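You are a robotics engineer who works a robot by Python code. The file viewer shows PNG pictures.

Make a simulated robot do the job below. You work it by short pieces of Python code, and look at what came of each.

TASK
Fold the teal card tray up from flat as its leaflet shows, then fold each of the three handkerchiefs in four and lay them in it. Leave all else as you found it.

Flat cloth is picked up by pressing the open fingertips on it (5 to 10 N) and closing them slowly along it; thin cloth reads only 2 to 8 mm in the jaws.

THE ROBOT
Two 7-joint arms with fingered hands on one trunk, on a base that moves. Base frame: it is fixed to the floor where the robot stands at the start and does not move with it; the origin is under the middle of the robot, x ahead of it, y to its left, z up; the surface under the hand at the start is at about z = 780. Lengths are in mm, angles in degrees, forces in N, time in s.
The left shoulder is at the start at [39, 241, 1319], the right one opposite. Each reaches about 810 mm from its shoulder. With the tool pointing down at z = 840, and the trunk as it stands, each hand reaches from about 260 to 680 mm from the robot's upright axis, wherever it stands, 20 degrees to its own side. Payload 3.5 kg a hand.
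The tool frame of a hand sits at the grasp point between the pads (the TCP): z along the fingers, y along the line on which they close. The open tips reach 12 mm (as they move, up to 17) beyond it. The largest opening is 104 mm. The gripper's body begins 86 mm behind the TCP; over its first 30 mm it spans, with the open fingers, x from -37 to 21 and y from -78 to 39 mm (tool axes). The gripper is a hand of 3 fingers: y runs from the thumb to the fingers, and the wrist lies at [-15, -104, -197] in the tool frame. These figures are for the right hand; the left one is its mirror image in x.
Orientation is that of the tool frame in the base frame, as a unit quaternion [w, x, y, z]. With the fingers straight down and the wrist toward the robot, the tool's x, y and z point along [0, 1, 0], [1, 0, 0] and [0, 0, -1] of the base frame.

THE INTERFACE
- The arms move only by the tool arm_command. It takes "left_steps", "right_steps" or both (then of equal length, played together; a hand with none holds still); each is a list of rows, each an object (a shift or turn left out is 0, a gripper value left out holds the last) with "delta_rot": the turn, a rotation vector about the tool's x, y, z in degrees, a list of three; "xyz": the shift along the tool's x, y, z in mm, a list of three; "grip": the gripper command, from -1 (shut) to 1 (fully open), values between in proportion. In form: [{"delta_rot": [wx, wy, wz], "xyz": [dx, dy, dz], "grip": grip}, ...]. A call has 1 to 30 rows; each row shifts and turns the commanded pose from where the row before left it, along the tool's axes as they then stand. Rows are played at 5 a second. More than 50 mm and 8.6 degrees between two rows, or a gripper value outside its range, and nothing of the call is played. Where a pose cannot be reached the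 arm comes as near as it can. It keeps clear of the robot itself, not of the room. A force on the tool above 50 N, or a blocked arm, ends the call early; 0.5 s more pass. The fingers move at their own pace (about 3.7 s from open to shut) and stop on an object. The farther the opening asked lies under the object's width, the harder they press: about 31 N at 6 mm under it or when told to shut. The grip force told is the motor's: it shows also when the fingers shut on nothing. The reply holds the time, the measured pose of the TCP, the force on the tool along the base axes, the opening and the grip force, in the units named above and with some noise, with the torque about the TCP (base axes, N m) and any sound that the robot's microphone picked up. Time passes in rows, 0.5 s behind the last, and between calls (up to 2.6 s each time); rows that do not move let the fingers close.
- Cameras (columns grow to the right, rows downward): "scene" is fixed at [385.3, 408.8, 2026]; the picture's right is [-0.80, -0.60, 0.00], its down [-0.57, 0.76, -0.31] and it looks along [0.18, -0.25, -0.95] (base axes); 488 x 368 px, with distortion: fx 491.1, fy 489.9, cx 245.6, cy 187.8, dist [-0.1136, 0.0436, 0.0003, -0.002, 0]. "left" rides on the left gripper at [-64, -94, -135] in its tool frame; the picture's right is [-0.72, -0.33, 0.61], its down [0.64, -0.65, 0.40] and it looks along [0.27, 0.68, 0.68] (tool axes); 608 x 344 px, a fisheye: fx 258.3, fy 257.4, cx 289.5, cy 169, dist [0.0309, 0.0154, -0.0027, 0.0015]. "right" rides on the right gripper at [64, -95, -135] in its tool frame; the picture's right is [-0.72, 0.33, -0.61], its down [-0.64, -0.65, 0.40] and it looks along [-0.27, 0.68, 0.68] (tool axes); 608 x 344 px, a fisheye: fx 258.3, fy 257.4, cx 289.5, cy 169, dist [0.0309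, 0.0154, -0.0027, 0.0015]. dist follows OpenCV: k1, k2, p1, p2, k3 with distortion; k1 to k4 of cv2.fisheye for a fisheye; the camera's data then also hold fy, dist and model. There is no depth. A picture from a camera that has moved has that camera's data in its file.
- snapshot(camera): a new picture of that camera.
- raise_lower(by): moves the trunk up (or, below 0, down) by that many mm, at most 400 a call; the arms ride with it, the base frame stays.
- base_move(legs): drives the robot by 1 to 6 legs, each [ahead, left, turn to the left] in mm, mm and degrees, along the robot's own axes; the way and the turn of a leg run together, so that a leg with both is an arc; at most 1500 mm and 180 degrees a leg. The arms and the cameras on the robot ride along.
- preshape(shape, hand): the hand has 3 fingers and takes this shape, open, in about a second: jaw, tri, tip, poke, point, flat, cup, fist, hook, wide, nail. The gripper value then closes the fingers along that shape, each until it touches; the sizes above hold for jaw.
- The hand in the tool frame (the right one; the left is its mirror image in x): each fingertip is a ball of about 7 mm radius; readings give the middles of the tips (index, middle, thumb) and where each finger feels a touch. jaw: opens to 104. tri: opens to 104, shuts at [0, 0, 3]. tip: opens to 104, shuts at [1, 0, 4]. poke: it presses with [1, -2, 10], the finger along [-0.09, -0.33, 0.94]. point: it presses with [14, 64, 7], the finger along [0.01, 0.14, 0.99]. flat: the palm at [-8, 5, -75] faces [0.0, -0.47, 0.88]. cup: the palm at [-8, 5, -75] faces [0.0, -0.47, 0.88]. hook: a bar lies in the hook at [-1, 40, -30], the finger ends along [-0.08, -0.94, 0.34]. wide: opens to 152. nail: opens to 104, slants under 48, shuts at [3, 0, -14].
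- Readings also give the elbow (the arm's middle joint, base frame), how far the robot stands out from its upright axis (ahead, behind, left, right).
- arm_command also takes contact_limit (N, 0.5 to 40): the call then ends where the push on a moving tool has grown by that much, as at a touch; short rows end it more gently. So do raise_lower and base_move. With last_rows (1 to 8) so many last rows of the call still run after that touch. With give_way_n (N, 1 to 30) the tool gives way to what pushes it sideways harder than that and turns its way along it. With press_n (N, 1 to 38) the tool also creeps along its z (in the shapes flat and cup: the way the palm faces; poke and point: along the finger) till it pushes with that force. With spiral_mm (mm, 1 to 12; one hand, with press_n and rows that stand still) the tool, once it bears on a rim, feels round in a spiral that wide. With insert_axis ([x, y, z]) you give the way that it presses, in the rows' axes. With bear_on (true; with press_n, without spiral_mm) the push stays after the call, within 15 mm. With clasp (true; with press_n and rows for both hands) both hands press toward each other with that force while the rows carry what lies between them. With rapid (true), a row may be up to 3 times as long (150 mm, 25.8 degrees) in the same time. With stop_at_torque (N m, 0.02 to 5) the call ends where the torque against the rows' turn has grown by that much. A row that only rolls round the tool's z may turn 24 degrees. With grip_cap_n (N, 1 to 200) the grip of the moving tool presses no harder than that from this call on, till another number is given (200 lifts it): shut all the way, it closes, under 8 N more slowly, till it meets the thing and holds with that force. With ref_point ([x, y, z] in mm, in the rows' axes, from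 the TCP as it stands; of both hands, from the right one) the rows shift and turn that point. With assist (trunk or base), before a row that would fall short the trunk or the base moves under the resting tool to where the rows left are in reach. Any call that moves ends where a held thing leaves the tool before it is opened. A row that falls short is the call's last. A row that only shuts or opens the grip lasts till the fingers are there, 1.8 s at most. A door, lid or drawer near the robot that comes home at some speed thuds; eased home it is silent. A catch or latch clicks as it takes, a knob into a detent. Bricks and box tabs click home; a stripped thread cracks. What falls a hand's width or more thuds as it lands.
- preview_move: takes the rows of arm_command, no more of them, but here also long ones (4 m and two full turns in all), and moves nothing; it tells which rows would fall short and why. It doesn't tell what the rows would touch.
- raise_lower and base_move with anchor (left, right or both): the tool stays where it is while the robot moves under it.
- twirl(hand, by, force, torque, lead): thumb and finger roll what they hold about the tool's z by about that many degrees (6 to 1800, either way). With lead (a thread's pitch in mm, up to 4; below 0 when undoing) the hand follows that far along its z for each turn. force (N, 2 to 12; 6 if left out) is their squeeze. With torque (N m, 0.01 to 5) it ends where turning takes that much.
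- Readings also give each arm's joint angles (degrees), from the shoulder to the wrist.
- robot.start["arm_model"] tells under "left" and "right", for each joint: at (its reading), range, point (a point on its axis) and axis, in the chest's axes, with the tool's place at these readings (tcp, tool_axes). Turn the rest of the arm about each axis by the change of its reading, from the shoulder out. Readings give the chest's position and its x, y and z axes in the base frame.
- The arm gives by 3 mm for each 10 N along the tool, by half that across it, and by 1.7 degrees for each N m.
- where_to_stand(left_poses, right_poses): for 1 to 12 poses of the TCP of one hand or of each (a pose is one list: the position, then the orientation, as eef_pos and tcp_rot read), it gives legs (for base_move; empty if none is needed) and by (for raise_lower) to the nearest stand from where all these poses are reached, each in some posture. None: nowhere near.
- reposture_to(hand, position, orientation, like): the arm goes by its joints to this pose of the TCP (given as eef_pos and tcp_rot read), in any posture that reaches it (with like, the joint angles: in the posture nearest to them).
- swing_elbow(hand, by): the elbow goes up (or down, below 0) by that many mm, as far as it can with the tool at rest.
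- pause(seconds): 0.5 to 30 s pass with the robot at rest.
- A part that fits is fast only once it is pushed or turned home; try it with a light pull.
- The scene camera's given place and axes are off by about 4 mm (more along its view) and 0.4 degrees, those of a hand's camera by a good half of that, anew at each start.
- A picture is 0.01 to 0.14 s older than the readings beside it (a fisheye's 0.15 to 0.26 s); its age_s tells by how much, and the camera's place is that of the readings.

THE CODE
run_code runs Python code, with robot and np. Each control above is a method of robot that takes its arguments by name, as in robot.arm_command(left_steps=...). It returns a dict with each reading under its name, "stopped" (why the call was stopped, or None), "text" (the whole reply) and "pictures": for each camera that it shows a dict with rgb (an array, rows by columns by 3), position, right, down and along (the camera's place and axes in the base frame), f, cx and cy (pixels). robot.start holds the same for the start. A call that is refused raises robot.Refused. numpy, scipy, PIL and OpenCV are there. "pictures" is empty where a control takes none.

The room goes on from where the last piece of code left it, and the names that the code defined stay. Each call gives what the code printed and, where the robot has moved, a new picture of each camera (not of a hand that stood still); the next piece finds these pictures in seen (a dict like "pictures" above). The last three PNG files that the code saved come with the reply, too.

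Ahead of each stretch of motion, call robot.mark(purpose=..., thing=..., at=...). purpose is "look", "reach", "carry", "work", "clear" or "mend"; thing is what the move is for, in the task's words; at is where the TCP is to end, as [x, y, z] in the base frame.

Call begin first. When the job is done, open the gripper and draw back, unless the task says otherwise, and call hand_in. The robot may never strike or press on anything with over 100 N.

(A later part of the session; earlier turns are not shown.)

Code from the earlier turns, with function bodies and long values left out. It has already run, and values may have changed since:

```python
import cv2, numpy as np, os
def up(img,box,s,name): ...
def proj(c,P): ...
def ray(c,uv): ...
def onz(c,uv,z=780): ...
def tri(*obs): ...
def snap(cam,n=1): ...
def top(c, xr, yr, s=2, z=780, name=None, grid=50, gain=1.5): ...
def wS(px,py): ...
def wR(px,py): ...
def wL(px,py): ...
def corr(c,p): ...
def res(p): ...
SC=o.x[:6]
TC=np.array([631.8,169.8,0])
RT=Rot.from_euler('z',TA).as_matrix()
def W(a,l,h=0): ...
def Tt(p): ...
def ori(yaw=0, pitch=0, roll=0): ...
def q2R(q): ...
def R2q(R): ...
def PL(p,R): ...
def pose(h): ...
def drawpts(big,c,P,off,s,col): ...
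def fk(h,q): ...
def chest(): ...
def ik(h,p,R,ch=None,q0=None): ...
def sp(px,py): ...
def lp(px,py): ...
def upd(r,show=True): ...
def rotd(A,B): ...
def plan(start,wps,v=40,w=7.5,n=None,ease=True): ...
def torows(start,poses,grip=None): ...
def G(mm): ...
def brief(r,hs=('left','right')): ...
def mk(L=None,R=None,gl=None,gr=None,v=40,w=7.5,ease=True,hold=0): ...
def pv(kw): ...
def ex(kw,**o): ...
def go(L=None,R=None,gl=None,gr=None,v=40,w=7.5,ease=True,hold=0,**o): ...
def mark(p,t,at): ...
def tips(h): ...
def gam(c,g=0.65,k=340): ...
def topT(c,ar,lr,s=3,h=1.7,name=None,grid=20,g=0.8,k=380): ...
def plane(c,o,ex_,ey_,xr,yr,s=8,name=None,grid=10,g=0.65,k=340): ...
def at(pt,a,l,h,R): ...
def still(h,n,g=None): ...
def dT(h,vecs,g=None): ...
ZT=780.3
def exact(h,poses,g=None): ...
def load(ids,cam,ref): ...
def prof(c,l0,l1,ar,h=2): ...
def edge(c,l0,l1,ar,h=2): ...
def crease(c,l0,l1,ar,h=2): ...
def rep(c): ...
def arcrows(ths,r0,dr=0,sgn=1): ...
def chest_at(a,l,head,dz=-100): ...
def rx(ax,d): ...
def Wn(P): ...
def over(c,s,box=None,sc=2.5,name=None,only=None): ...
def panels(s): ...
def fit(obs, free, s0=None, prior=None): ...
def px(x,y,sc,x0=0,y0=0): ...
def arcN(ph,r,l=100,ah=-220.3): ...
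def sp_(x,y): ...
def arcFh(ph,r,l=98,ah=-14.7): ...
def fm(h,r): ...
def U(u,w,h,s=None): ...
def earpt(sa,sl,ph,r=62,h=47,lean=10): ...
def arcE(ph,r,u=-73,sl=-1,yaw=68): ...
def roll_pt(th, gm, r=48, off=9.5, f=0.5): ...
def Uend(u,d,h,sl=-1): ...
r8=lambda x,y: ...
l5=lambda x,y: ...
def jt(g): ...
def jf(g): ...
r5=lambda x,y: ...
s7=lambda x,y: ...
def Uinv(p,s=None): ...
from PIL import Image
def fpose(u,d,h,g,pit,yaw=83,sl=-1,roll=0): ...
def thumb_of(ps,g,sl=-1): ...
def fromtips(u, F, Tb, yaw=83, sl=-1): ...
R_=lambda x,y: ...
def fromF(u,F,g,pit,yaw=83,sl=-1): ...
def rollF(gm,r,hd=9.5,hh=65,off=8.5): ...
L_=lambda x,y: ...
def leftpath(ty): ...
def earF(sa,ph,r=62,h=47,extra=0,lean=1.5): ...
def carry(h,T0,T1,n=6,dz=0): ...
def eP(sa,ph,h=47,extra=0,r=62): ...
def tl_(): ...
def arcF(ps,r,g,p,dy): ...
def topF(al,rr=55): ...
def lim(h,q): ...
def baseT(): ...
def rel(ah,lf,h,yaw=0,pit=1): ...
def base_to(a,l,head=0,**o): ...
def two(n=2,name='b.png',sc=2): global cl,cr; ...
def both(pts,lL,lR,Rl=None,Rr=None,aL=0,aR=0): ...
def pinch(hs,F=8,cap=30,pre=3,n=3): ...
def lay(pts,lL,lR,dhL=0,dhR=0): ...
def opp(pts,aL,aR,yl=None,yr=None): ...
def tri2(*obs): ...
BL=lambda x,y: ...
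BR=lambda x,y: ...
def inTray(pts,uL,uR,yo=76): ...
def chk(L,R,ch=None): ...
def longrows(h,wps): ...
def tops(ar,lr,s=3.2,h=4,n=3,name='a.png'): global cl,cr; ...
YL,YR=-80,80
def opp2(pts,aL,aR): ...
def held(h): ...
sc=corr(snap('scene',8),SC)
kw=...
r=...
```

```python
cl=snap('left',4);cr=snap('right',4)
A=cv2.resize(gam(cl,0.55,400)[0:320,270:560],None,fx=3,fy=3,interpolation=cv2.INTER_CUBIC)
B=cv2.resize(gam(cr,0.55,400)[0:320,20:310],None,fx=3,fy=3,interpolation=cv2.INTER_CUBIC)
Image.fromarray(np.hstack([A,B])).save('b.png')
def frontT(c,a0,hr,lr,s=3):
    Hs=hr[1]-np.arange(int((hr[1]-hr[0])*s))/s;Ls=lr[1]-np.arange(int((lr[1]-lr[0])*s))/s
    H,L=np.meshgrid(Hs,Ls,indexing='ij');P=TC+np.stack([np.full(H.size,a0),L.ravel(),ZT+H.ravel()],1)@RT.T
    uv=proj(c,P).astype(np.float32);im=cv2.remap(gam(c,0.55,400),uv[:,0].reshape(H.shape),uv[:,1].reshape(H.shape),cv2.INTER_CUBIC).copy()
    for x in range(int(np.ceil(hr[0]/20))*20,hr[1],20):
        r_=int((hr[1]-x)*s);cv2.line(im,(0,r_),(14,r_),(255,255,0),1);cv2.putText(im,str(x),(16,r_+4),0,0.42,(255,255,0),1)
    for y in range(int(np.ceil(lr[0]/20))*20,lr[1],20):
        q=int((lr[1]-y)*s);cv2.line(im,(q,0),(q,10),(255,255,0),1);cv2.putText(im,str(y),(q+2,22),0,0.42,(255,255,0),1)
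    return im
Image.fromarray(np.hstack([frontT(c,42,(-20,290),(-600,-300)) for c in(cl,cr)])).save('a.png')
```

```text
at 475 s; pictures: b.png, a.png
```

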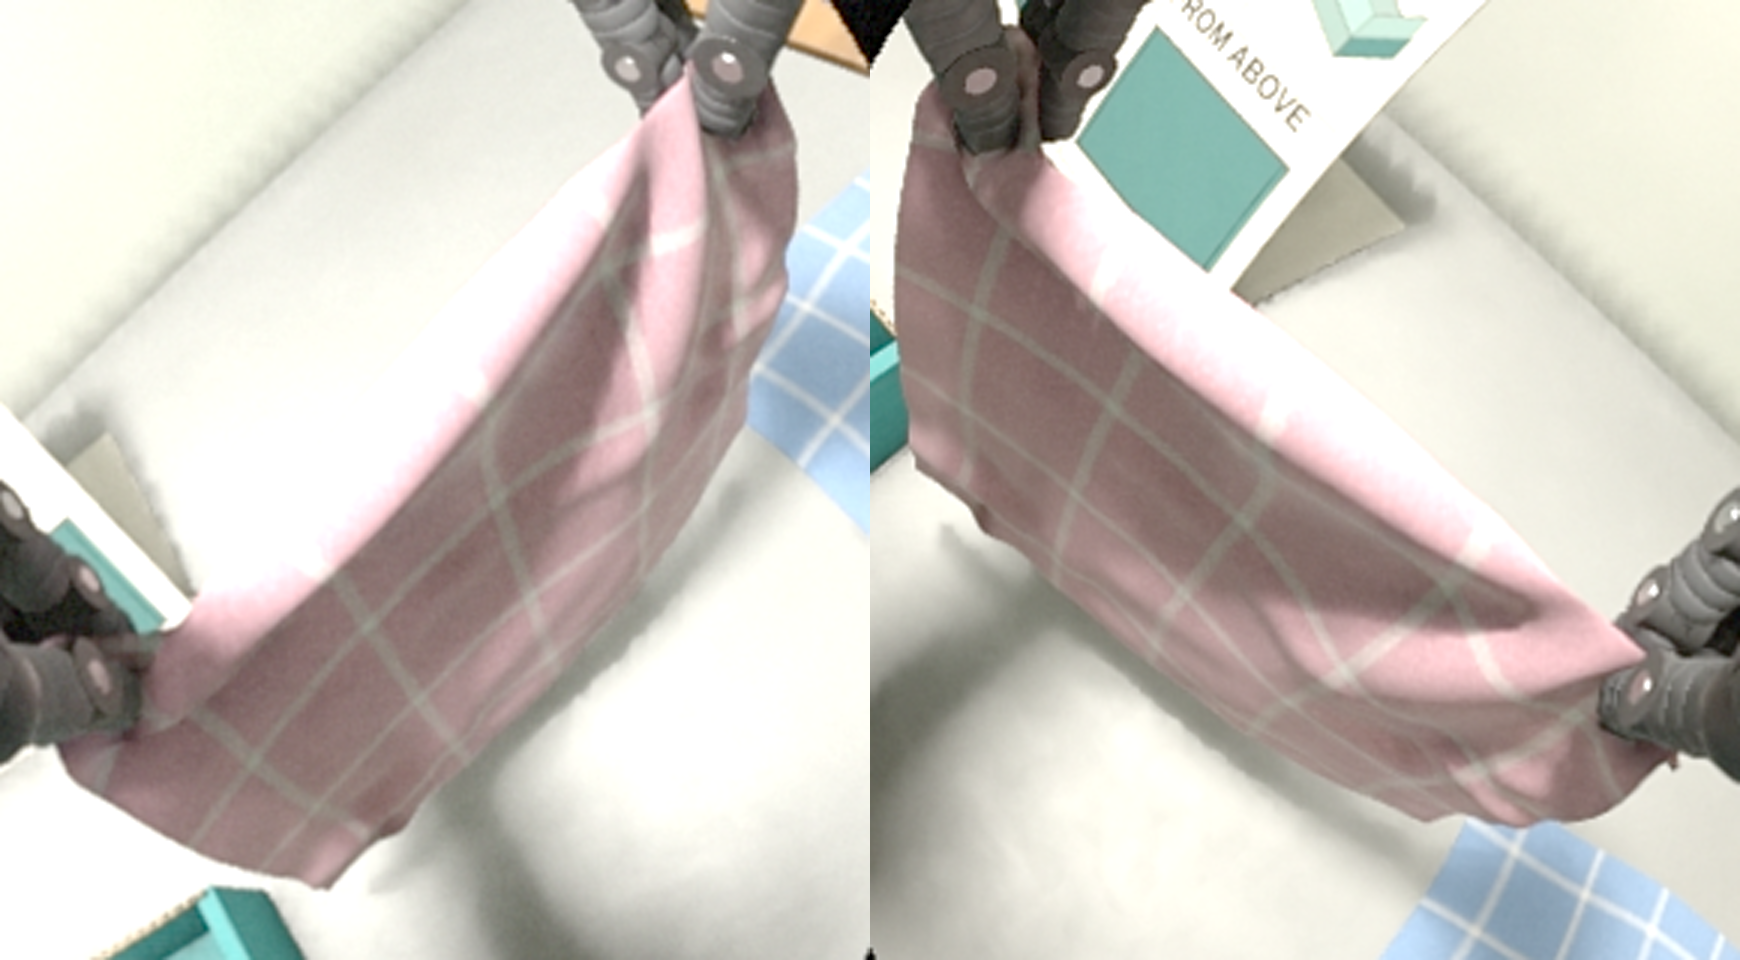

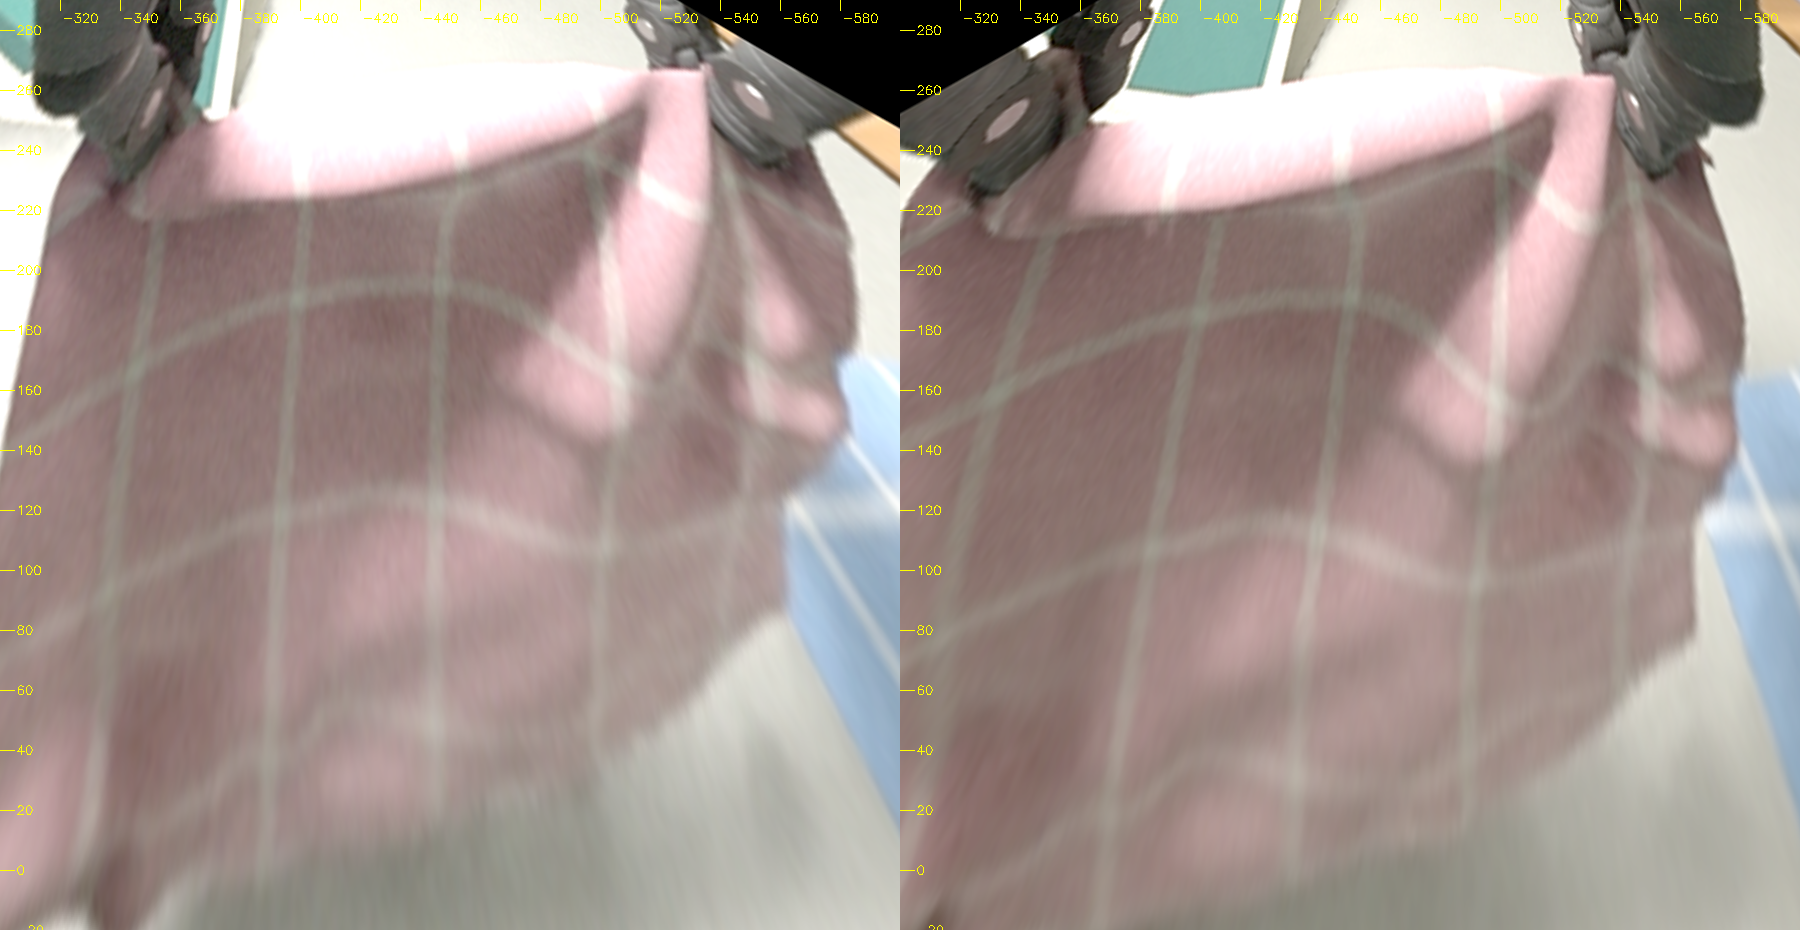

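```python
pts=[(100,246,3),(88,218,3),(35,165,4),(-35,98,8),(-95,48,15),(-128,26,20)]
kw=mk(L=[(W(a,-346,h),ori(-2,p)) for a,h,p in pts],R=[(W(a,-543,h),ori(2,p)) for a,h,p in pts],v=24)
r=pv(kw)
if 'every row is in reach' in r['text']:
    mark('mend','pink handkerchief',W(-128,-346,26))
    r=ex(kw)
    r=ex({h+'_steps':[dict(xyz=[0,0,0],grip=G(28))] for h in('left','right')})
    mark('reach','pink handkerchief',W(-45,-346,58))
    r=go(L=[(W(-138,-346,58),ori(-2,15)),(W(-100,-346,75),ori(-3,6)),(W(-48,-346,58),ori(-4,0))],R=[(W(-138,-543,58),ori(2,15)),(W(-100,-543,75),ori(3,6)),(W(-48,-543,58),ori(4,0))],gl=G(54),gr=G(54),v=26)
    tops((-160,110),(-600,-290),2.9,h=2)
```

```text
preview 17 rows: every row is in reach
left fingertips at the last pose, as now bent (base frame): [[469.0, -167.0, 803.0], [467.0, -150.0, 803.0], [458.0, -159.0, 799.0]]
right fingertips at the last pose, as now bent (base frame): [[448.0, -351.0, 802.0], [446.0, -367.0, 801.0], [438.0, -356.0, 799.0]]
t 479.3 stopped: None
  left T [-128.  -345.9   25.6] F(T) [ 0.1 -0.9  0.9] gap 0.0 gf 30.2 elb [-455. -100.  204.] q [-8, 28, -50, 120, -44, -60, 68]
  right T [-127.2 -543.7   24.6] F(T) [-0.7  1.9  0. ] gap 0.0 gf 29.5 elb [-391. -824.  199.] q [7, 28, -68, 116, -43, -73, 77]
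   > left joints allow a turn about the tool's z of: [320.0, -50.0]
   > right joints allow a turn about the tool's z of: [60.0, -130.0]
t 480.5 stopped: None
  left T [-128.1 -345.5   26. ] F(T) [ 0.3 -0.8  0.9] gap 30.2 gf 0.1 elb [-455. -100.  204.] q [-8, 28, -50, 120, -44, -60, 68]
  right T [-127.3 -543.7   24.8] F(T) [-0.3  1.8  0.3] gap 27.1 gf 0.1 elb [-390. -824.  199.] q [7, 28, -68, 116, -43, -73, 77]
   > left_mean force: [0.11, -0.85, 0.87]
   > right_mean force: [-0.47, 1.89, 0.34]
   > left joints allow a turn about the tool's z of: [320.0, -50.0]
   > right joints allow a turn about the tool's z of: [60.0, -130.0]
t 482.4 stopped: None
  left T [ -47.9 -346.5   58.8] F(T) [-0.4 -0.3  0.2] gap 53.4 gf 0.1 elb [-341. -126.  199.] q [15, 23, -41, 116, -1, -80, 43]
  right T [ -48.6 -542.9   58.6] F(T) [-1.3  0.6  0.5] gap 51.6 gf 0.1 elb [-302. -796.  210.] q [24, 22, -54, 113, -1, -83, 54]
   > left joints allow a turn about the tool's z of: [230.0, -60.0]
   > right joints allow a turn about the tool's z of: [60.0, -230.0]
at 482 s; pictures: scene, right, left, a.png
```

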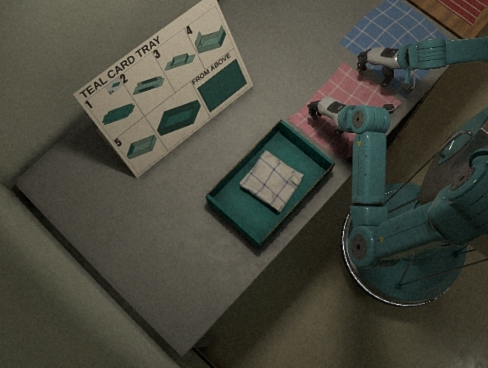

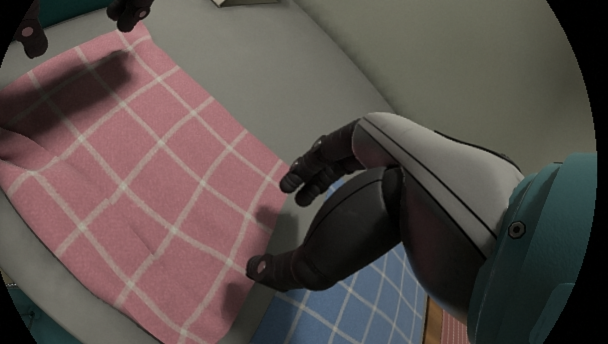

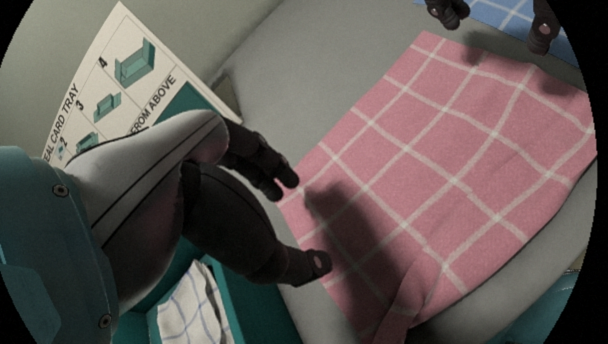

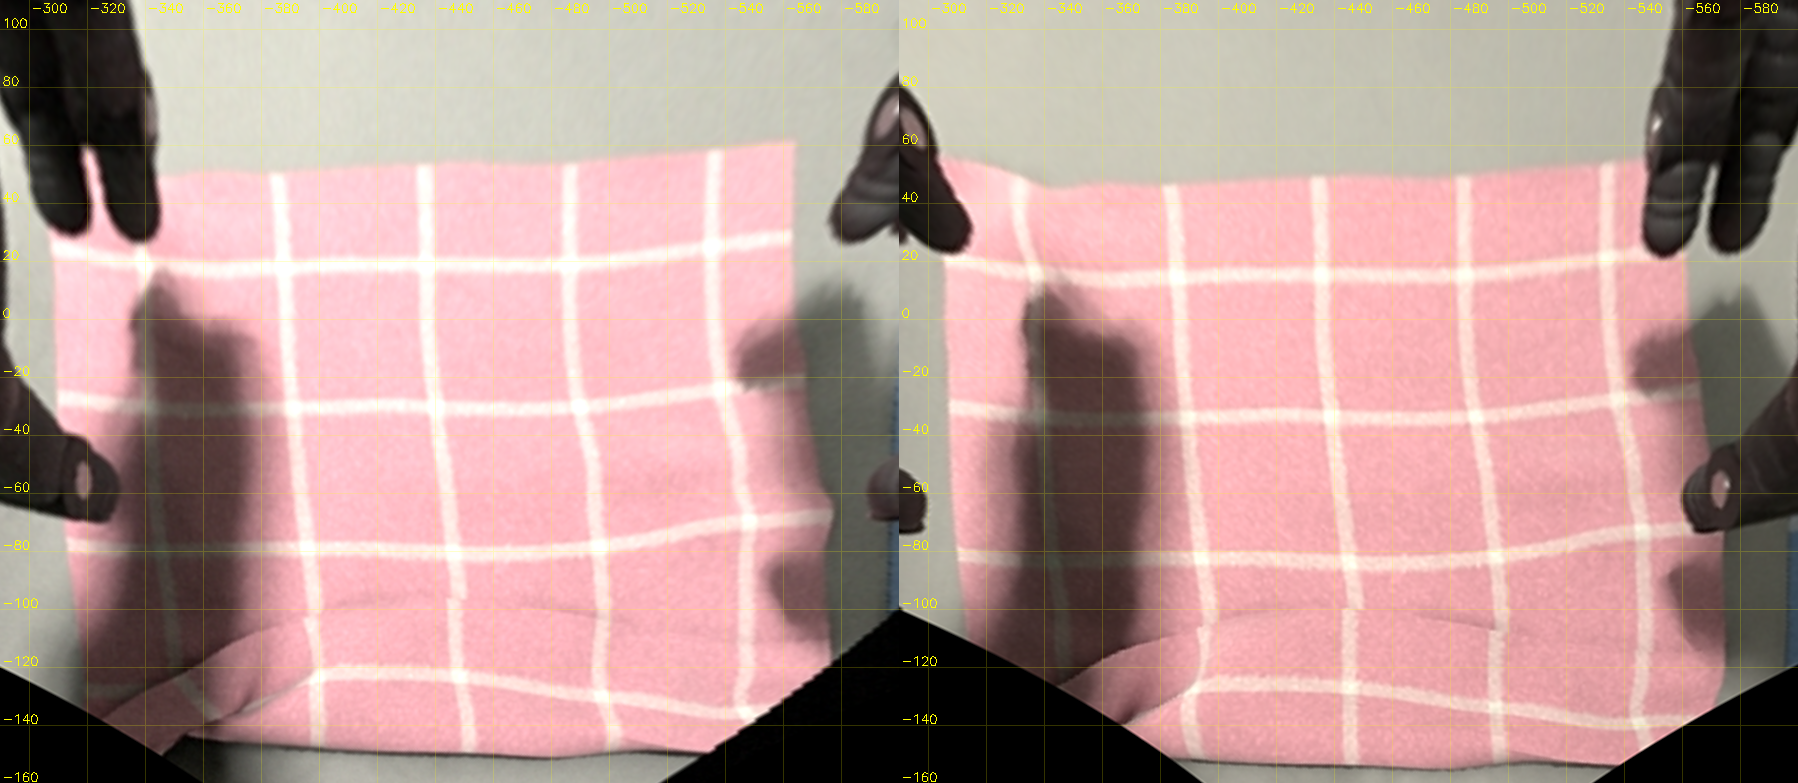

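```python
mark('reach','pink handkerchief',W(-81,-347,16))
r=go(L=[(W(-80,-347,36),ori(-2,-0.5)),(W(-80,-347,16),ori(-2,-0.5))],R=[(W(-73,-545,36),ori(5,-0.5)),(W(-73,-545,16),ori(5,-0.5))],gl=G(48),gr=G(46),v=20)
assert not r['stopped']
r=pinch(['left','right'],F=8);print(held('left'),held('right'))
if min(held('left')[0],held('right')[0])>7:
    mark('work','pink handkerchief',W(-80,-347,155))
    r=go(L=[(W(-80,-347,60),ori(-2,1)),(W(-80,-347,155),ori(-2,2))],R=[(W(-75,-544,60),ori(3,1)),(W(-80,-544,155),ori(2,2))],v=24);print(held('left'),held('right'))
    robot.snapshot(camera='left')
two(2)
```

```text
t 484.2 stopped: None
  left T [ -79.6 -347.5   15.4] F(T) [-0.1 -0.3  0.5] gap 48.0 gf 0.0 elb [-374. -126.  193.] q [8, 23, -43, 114, -8, -74, 47]
  right T [ -72.5 -545.    15.6] F(T) [-0.6  0.5  0.4] gap 44.9 gf 0.0 elb [-325. -806.  204.] q [20, 24, -57, 110, -5, -76, 57]
   > left joints allow a turn about the tool's z of: [240.0, -50.0]
   > right joints allow a turn about the tool's z of: [60.0, -240.0]
t 488.2 stopped: None
  left T [ -79.2 -348.4   12.3] F(T) [-1.2 -0.2  7.7] gap 0.0 gf 29.9 elb [-374. -127.  192.] q [8, 22, -43, 114, -8, -74, 48]
  right T [ -71.9 -544.3   12. ] F(T) [-0.3  1.3  8.1] gap 0.0 gf 30.3 elb [-326. -805.  204.] q [19, 24, -57, 109, -6, -75, 57]
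   > left_mean force: [-1.17, -0.27, 7.49]
   > left_touch: [-, -, [-2.5, -12.7, 12.8]]
   > right_mean force: [-0.99, 1.18, 7.3]
   > right_touch: [-, -, [3.6, -12.6, 11.6]]
   > left joints allow a turn about the tool's z of: [240.0, -50.0]
   > right joints allow a turn about the tool's z of: [60.0, -230.0]
left [[-7.6, 0.8, 4.6], [11.4, 0.9, 3.9], [0.5, -8.8, 3.9]]
right [[5.8, 1.9, 3.8], [-10.3, -0.7, 3.8], [0.2, -8.0, 3.9]]
(9.7, 29.9) (8.6, 30.3)
t 490.1 stopped: None
  left T [ -80.6 -346.4  152. ] F(T) [ 0.2 -0.7  0.1] gap 0.0 gf 30.0 elb [-332. -140.  196.] q [16, 20, -39, 135, -3, -101, 41]
  right T [ -80.  -544.3  150.8] F(T) [-0.2  1.2 -1. ] gap 0.0 gf 29.8 elb [-289. -787.  212.] q [26, 20, -52, 131, -2, -104, 53]
   > left joints allow a turn about the tool's z of: [260.0, -40.0]
   > right joints allow a turn about the tool's z of: [30.0, -260.0]
(8.9, 30.0) (8.6, 29.8)
at 490 s; pictures: scene, right, left, b.png
```

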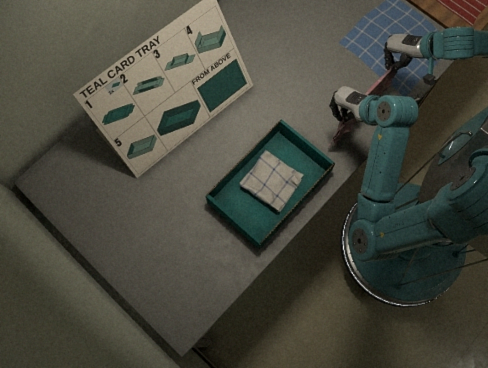

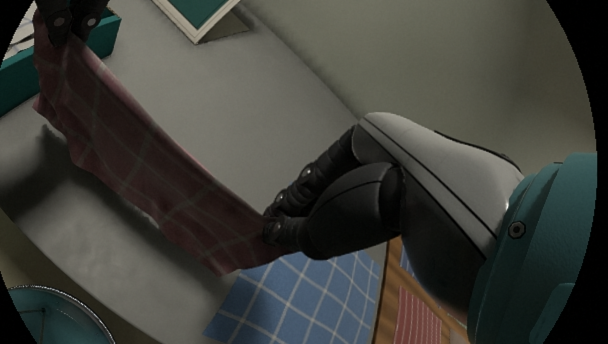

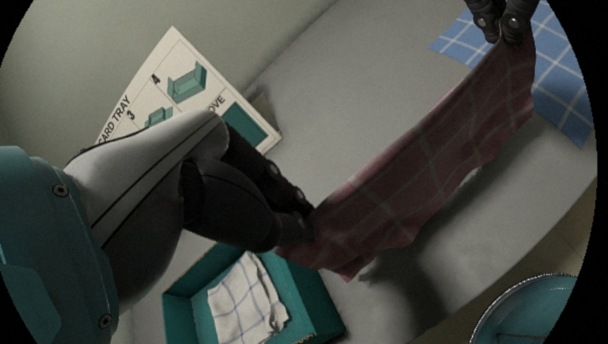

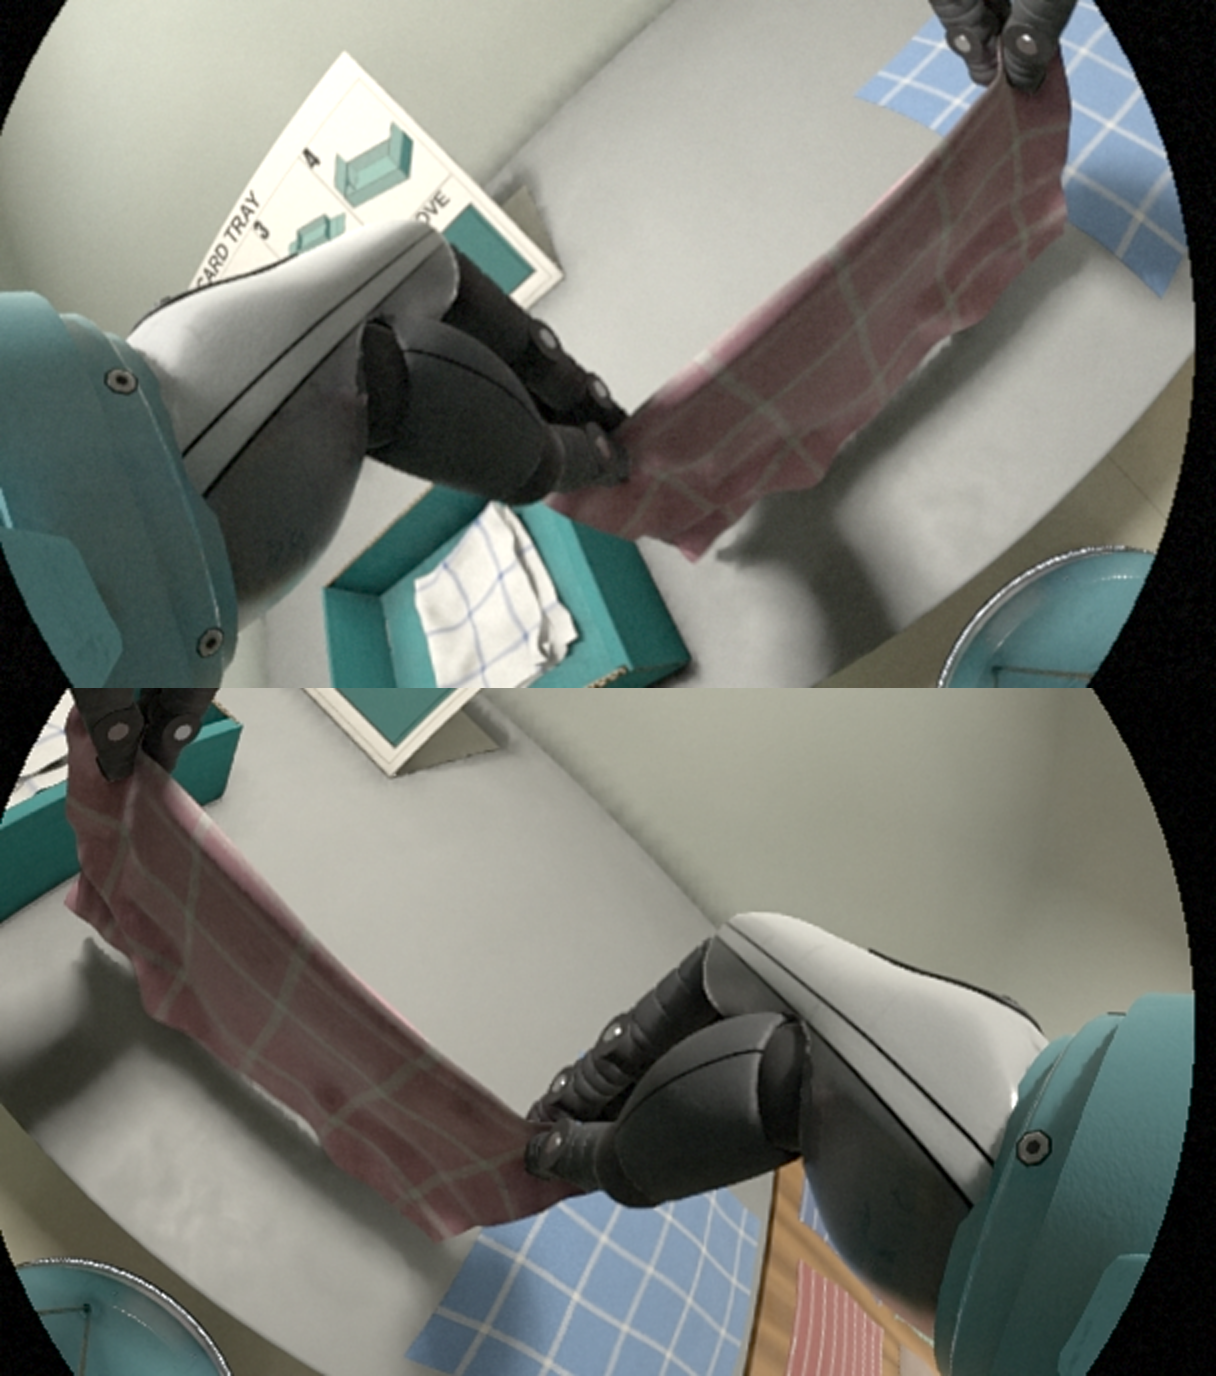

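```python
mark('work','pink handkerchief',W(-187,-335,152))
r=base_to(-570,-454,0)
pts=[(-222,108,6),(-234,60,6),(-205,42,4),(-120,36,0),(-30,30,-8),(6,22,-12)]
kw=mk(L=[(W(a,-335,h),ori(-2,p)) for a,h,p in pts],R=[(W(a,-533,h),ori(2,p)) for a,h,p in pts],v=26)
r=pv(kw)
if 'every row is in reach' in r['text']:
    mark('work','pink handkerchief',W(6,-335,22))
    r=ex(kw);print(held('left'),held('right'))
    tops((-160,60),(-600,-280),2.8,h=5)
    sc=corr(snap('scene',8),SC);topT(sc,(-180,100),(-620,-270),s=2.6,h=4,name='b.png',grid=20,g=0.8,k=400)
```

```text
t 492.1 stopped: None
  left T [-191.5 -335.2  151.8] F(T) [-0.4 -0.8  0.6] gap 0.0 gf 29.8 elb [-445. -130.  196.] q [16, 20, -39, 135, -4, -101, 41]
  right T [-190.4 -533.3  150.6] F(T) [ 0.   1.5 -0.8] gap 0.0 gf 29.7 elb [-399. -777.  212.] q [26, 20, -52, 131, -2, -104, 53]
base [-570. -455.    0.] [420.0, 240.0, 400.0, 390.0]
preview 15 rows: every row is in reach
left fingertips at the last pose, as now bent (base frame): [[600.0, -169.0, 799.0], [602.0, -153.0, 798.0], [592.0, -160.0, 800.0]]
right fingertips at the last pose, as now bent (base frame): [[581.0, -355.0, 798.0], [577.0, -372.0, 798.0], [571.0, -360.0, 800.0]]
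t 495.6 stopped: None
  left T [   6.5 -335.1   21.9] F(T) [-0.1 -0.3 -0.3] gap 0.0 gf 30.2 elb [-308. -203.  262.] q [46, 6, -37, 58, 15, -68, 27]
  right T [   6.1 -532.6   22.3] F(T) [-1.4  1.1  0.3] gap 0.0 gf 30.1 elb [-291. -693.  279.] q [51, 4, -49, 53, 20, -66, 36]
   > left joints allow a turn about the tool's z of: [50.0, -50.0]
   > right joints allow a turn about the tool's z of: [40.0, -50.0]
(8.4, 30.2) (8.8, 30.1)
at 496 s; pictures: scene, right, left, a.png, b.png
```

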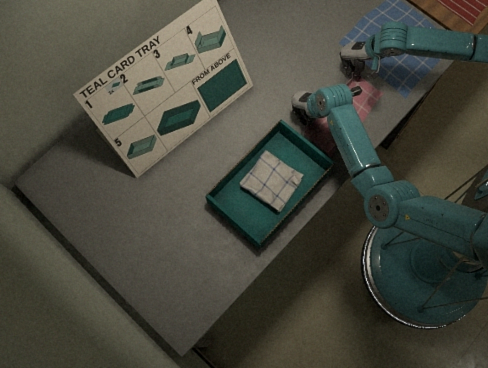

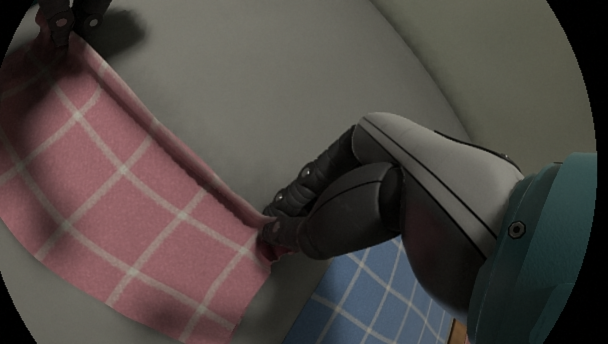

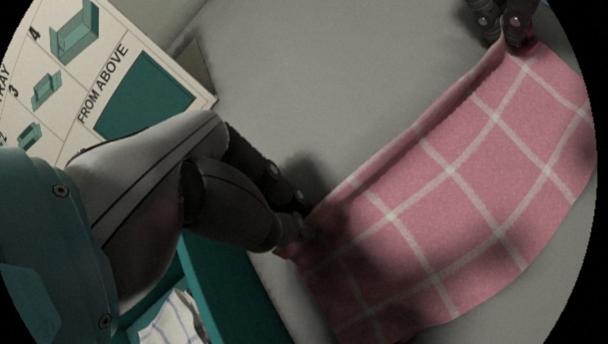

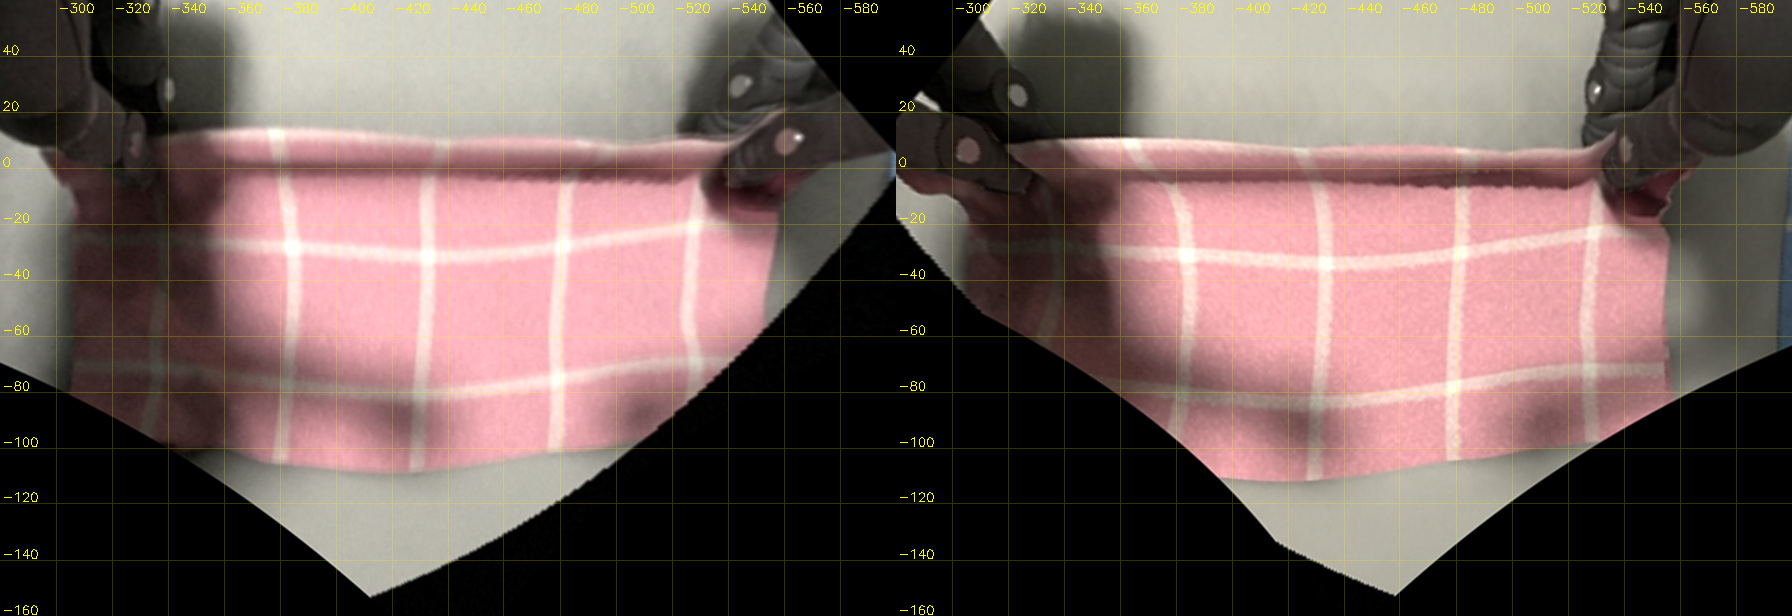

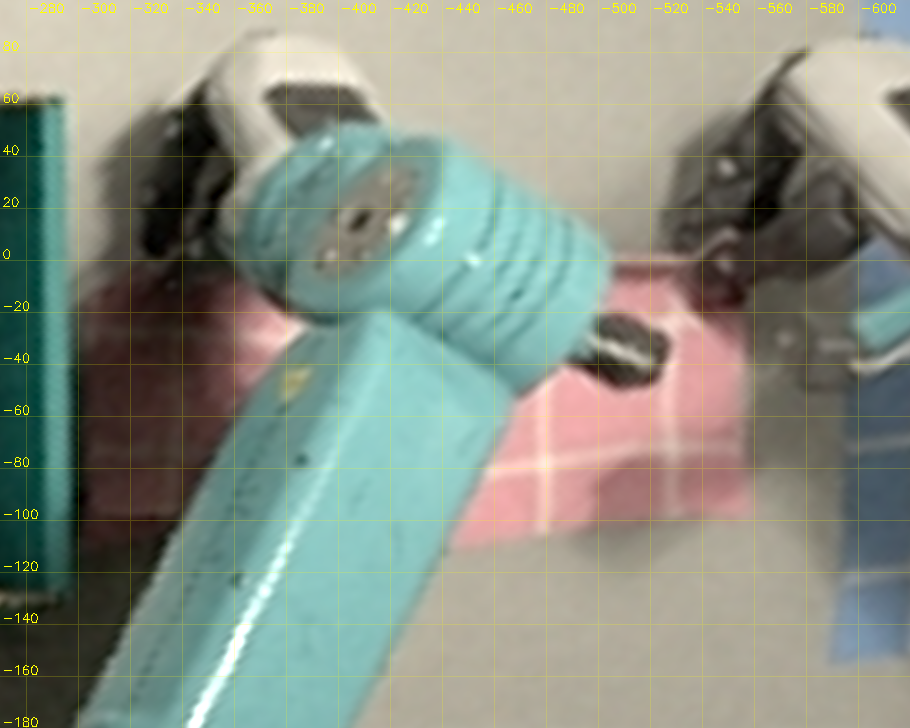

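```python
mark('clear','pink handkerchief',W(26,-336,60))
r=ex({h+'_steps':[dict(xyz=[0,0,0],grip=G(26))] for h in('left','right')})
L1=[(W(24,-335,28),ori(-2,-10)),(W(26,-340,60),ori(-8,-7)),(W(10,-380,88),ori(-42,-2)),(W(-12,-431,80),ori(-76,0))]
R1=[(W(24,-533,28),ori(2,-10)),(W(26,-530,60),ori(8,-7)),(W(-55,-500,88),ori(44,-2)),(W(-94,-431,80),ori(78,0))]
kw=mk(L=L1,R=R1,gl=[G(26)]*3+[G(46)]*30,gr=[G(26)]*3+[G(46)]*30,v=28) if False else mk(L=L1,R=R1,gl=lambda t:G(26 if t<.25 else 46),gr=lambda t:G(26 if t<.25 else 46),v=28)
r=pv(kw)
if 'every row is in reach' in r['text']:
    mark('reach','pink handkerchief',W(-12,-431,80))
    r=ex(kw)
    r=base_to(-447,-322,0,anchor='both')
    tops((-150,50),(-580,-280),3.0,h=6)
    two(2)
```

```text
t 497.3 stopped: None
  left T [   6.1 -334.7   21.9] F(T) [-0.1 -0.2  0.5] gap 25.6 gf 0.1 elb [-308. -202.  261.] q [45, 6, -37, 58, 15, -68, 28]
  right T [   5.5 -533.    22.1] F(T) [-0.6  0.8  0.5] gap 27.2 gf 0.0 elb [-292. -693.  278.] q [51, 4, -49, 54, 20, -66, 36]
   > left_mean force: [-0.11, -0.49, 0.3]
   > right_mean force: [-0.58, 0.94, 0.61]
   > left joints allow a turn about the tool's z of: [50.0, -50.0]
   > right joints allow a turn about the tool's z of: [40.0, -50.0]
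preview 13 rows: every row is in reach
left fingertips at the last pose, as now bent (base frame): [[569.0, -278.0, 856.0], [586.0, -276.0, 856.0], [570.0, -236.0, 857.0]]
right fingertips at the last pose, as now bent (base frame): [[493.0, -227.0, 856.0], [509.0, -233.0, 856.0], [486.0, -268.0, 857.0]]
t 500.4 stopped: None
  left T [ -12.4 -431.7   79.4] F(T) [ 0.3 -0.8  0.4] gap 44.9 gf 0.0 elb [-276. -210.  299.] q [55, 4, -42, 51, 63, -67, -54]
  right T [ -93.2 -430.7   79.7] F(T) [-0.8  1.3  0.1] gap 44.5 gf 0.0 elb [-296. -737.  278.] q [51, 13, -59, 76, 62, -62, -32]
   > left joints allow a turn about the tool's z of: [10.0, -60.0]
   > right joints allow a turn about the tool's z of: [110.0, -50.0]
t 504.7 stopped: None
  left T [ -10.6 -428.9   79.8] F(T) [ 0.1 -0.5  0.1] gap 44.9 gf 0.0 elb [-201. -111.  248.] q [42, -2, -53, 77, 44, -67, -25]
  right T [ -91.7 -429.3   80.1] F(T) [-0.4  1.7 -0.3] gap 44.5 gf 0.0 elb [-272. -755.  279.] q [33, 44, -55, 116, 62, -59, -25]
base [-4.487e+02 -3.207e+02  4.000e-01] [480.0, 240.0, 300.0, 510.0]
at 505 s; pictures: scene, right, left, a.png, b.png
```

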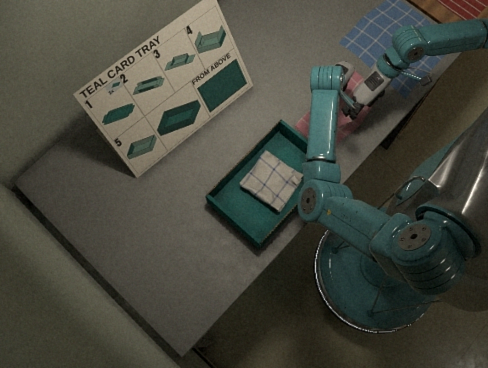

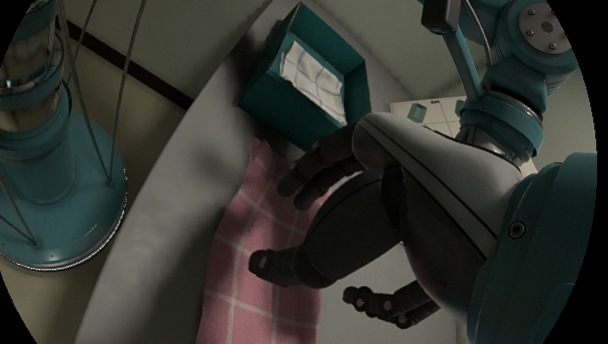

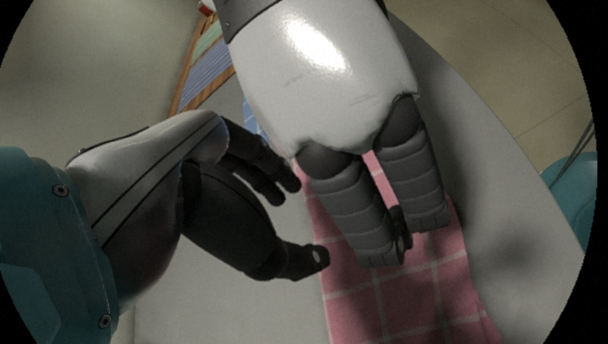

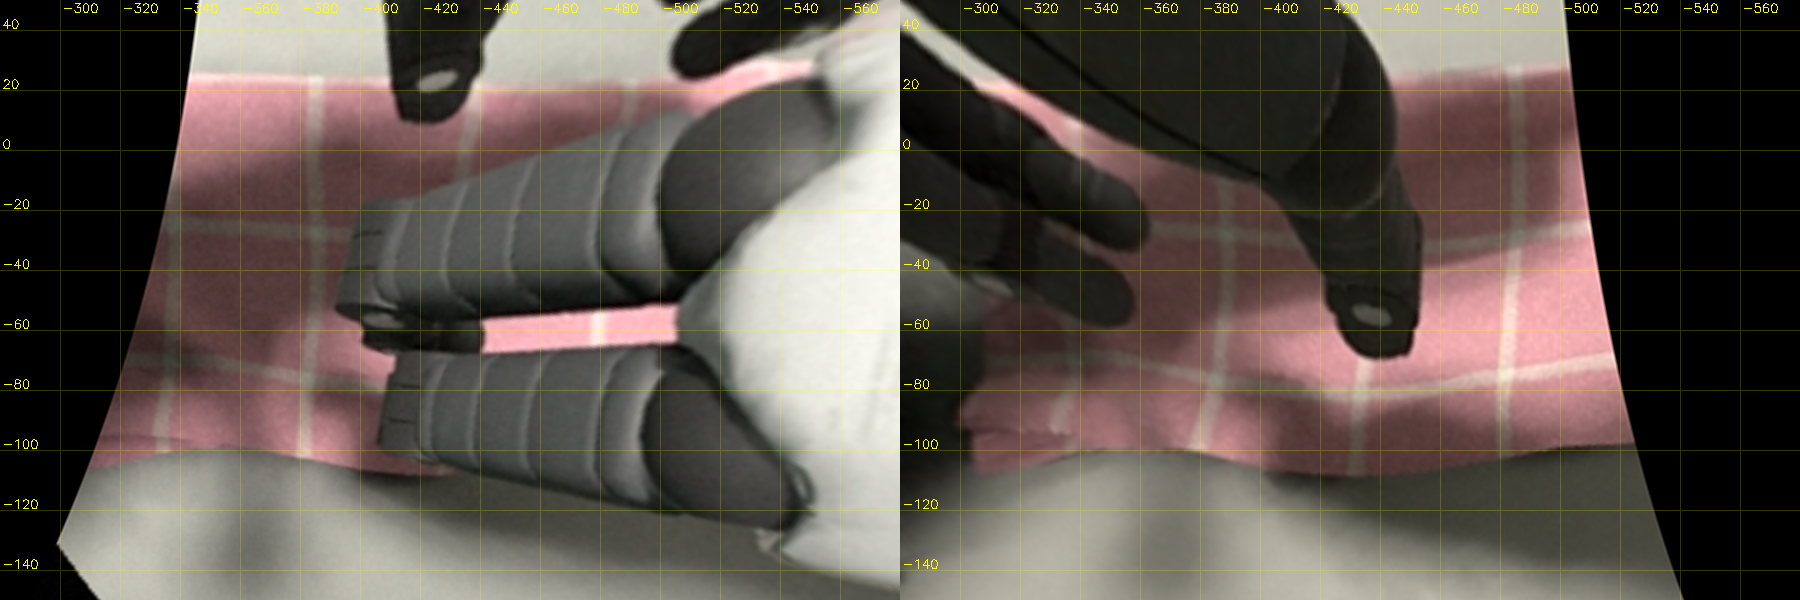

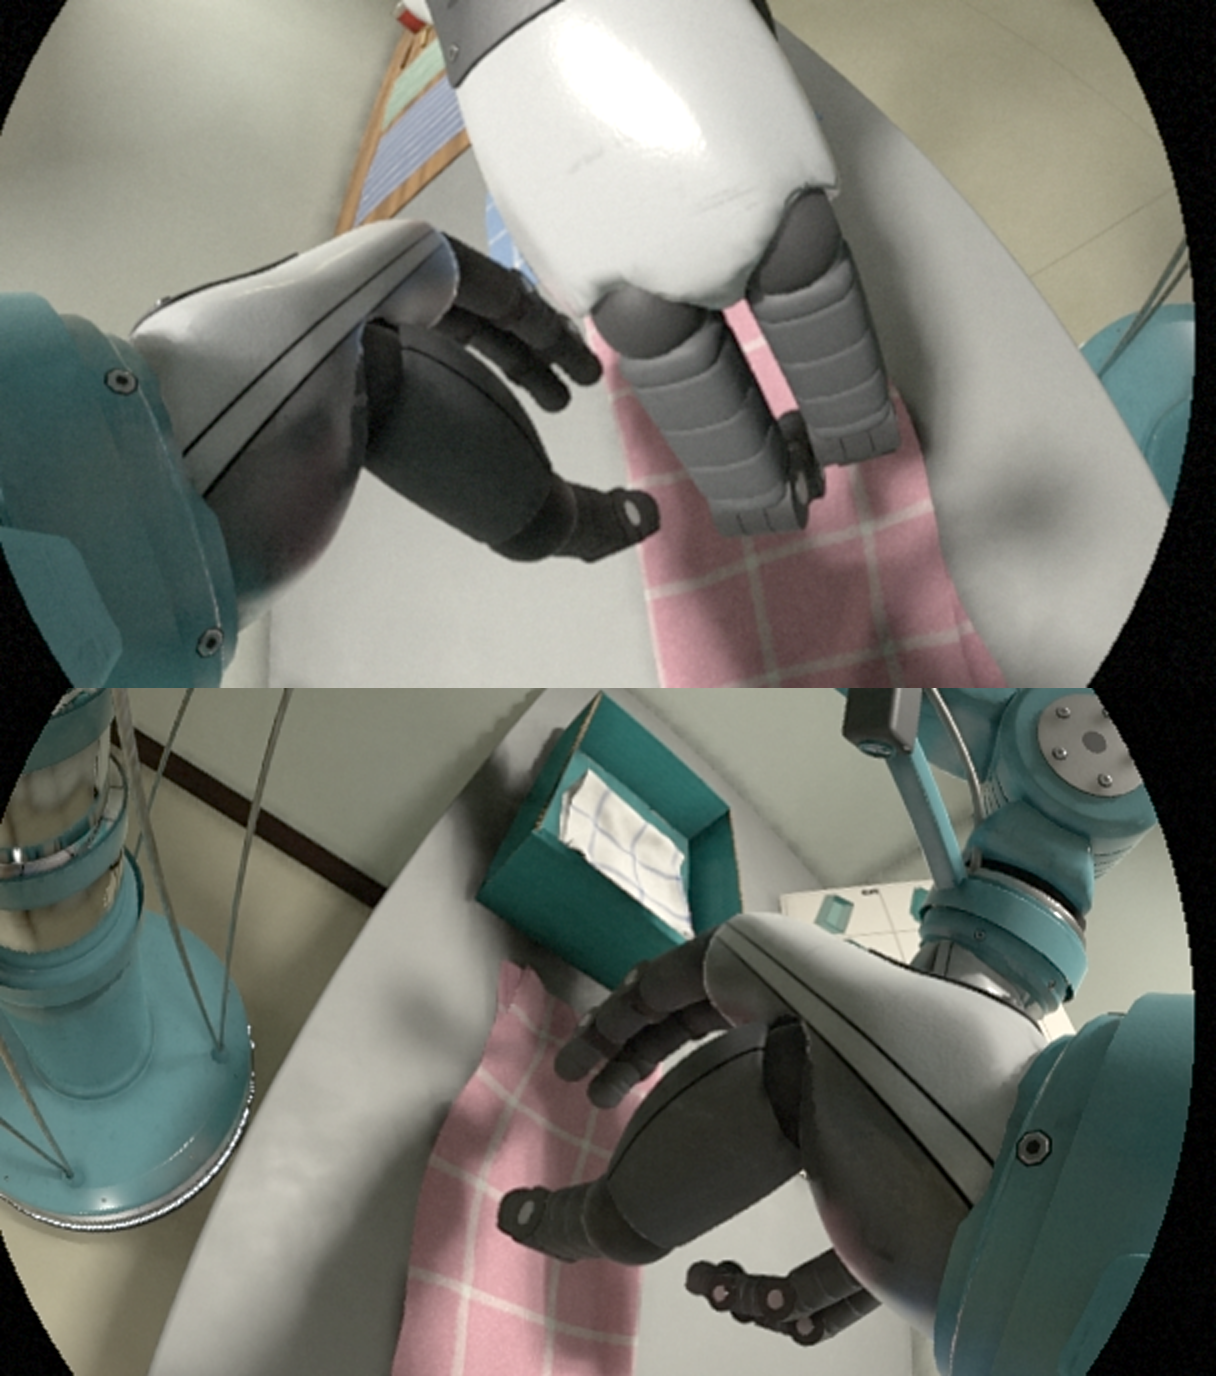

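```python
def opp3(pts,aL,aR,p=0): return dict(L=[(W(aL,l,h),ori(YL,p)) for l,h in pts],R=[(W(aR,l,h),ori(YR,p)) for l,h in pts])
allp=[(-434,17),(-425,80),(-385,150),(-340,150),(-300,134),(-266,124),(-215,108),(-165,92),(-132,80),(-108,58),(-96,41)]
d=opp3(allp,-6,-84)
r2=robot.preview_move(left_steps=longrows('left',d['L']),right_steps=longrows('right',d['R']));print(r2['text'][:600])
if 'every row is in reach' in r2['text']:
    mark('reach','pink handkerchief',W(-4,-435,17))
    r=go(L=[(W(-4,-435,45),ori(YL,0)),(W(-4,-435,17),ori(YL,0))],R=[(W(-82,-433,45),ori(YR,0)),(W(-82,-433,17),ori(YR,0))],gl=G(46),gr=G(46),v=22)
    assert not r['stopped']
    r=pinch(['left','right'],F=8);print(held('left'),held('right'))
    if min(held('left')[0],held('right')[0])>7:
        mark('work','pink handkerchief',W(-9,-365,152))
        r=go(**opp3([(-433,60),(-415,125),(-365,152)],-8,-86),v=24);print(held('left'),held('right'))
        robot.snapshot(camera='left')
    two(2)
```

```text
every row is in reach
left fingertips at the last pose, as now bent (base frame): [[611.0, 45.0, 817.0], [628.0, 46.0, 817.0], [613.0, 106.0, 818.0]]
right fingertips at the last pose, as now bent (base frame): [[540.0, 113.0, 817.0], [557.0, 109.0, 817.0], [529.0, 54.0, 818.0]]
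t 506.0 stopped: None
  left T [  -4.2 -434.9   16.6] F(T) [ 0.  -0.1  0.2] gap 45.0 gf 0.1 elb [-185. -120.  264.] q [48, -3, -64, 59, 57, -52, -34]
  right T [ -82.  -433.1   17.2] F(T) [-1.   1.3 -0.7] gap 44.5 gf 0.0 elb [-275. -740.  263.] q [31, 41, -57, 103, 65, -53, -37]
   > left joints allow a turn about the tool's z of: [30.0, -60.0]
   > right joints allow a turn about the tool's z of: [120.0, -80.0]
t 509.9 stopped: None
  left T [  -3.5 -436.    12.8] F(T) [-0.9 -0.6  8. ] gap 0.0 gf 30.1 elb [-185. -122.  264.] q [48, -3, -64, 58, 57, -52, -36]
  right T [ -80.1 -431.6   13.1] F(T) [ 1.2  0.8 10. ] gap 0.0 gf 30.0 elb [-275. -738.  262.] q [31, 40, -58, 102, 64, -52, -38]
   > left_mean force: [-0.64, -0.45, 7.26]
   > right_mean force: [-0.63, 0.48, 7.28]
   > left joints allow a turn about the tool's z of: [30.0, -60.0]
   > right joints allow a turn about the tool's z of: [110.0, -80.0]
left [[-6.0, 1.1, 3.2], [9.8, 1.9, 3.5], [-0.3, -12.1, 3.1]]
right [[6.4, 3.5, 4.3], [-12.3, 3.2, 5.0], [-1.4, -10.2, 3.0]]
(13.6, 30.1) (13.5, 30.0)
t 512.4 stopped: None
  left T [ -10.  -364.2  147.7] F(T) [-2.8 -1.5  0.3] gap 0.0 gf 30.2 elb [-161.  -27.  295.] q [55, 15, -62, 92, 62, -69, -18]
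  right T [ -86.1 -365.2  148.3] F(T) [1.4 1.7 0.3] gap 0.0 gf 30.1 elb [-218. -708.  280.] q [43, 34, -56, 119, 61, -72, -14]
   > left joints allow a turn about the tool's z of: [90.0, -70.0]
   > right joints allow a turn about the tool's z of: [90.0, -90.0]
(12.9, 30.2) (12.9, 30.1)
at 513 s; pictures: scene, right, left, b.png
```

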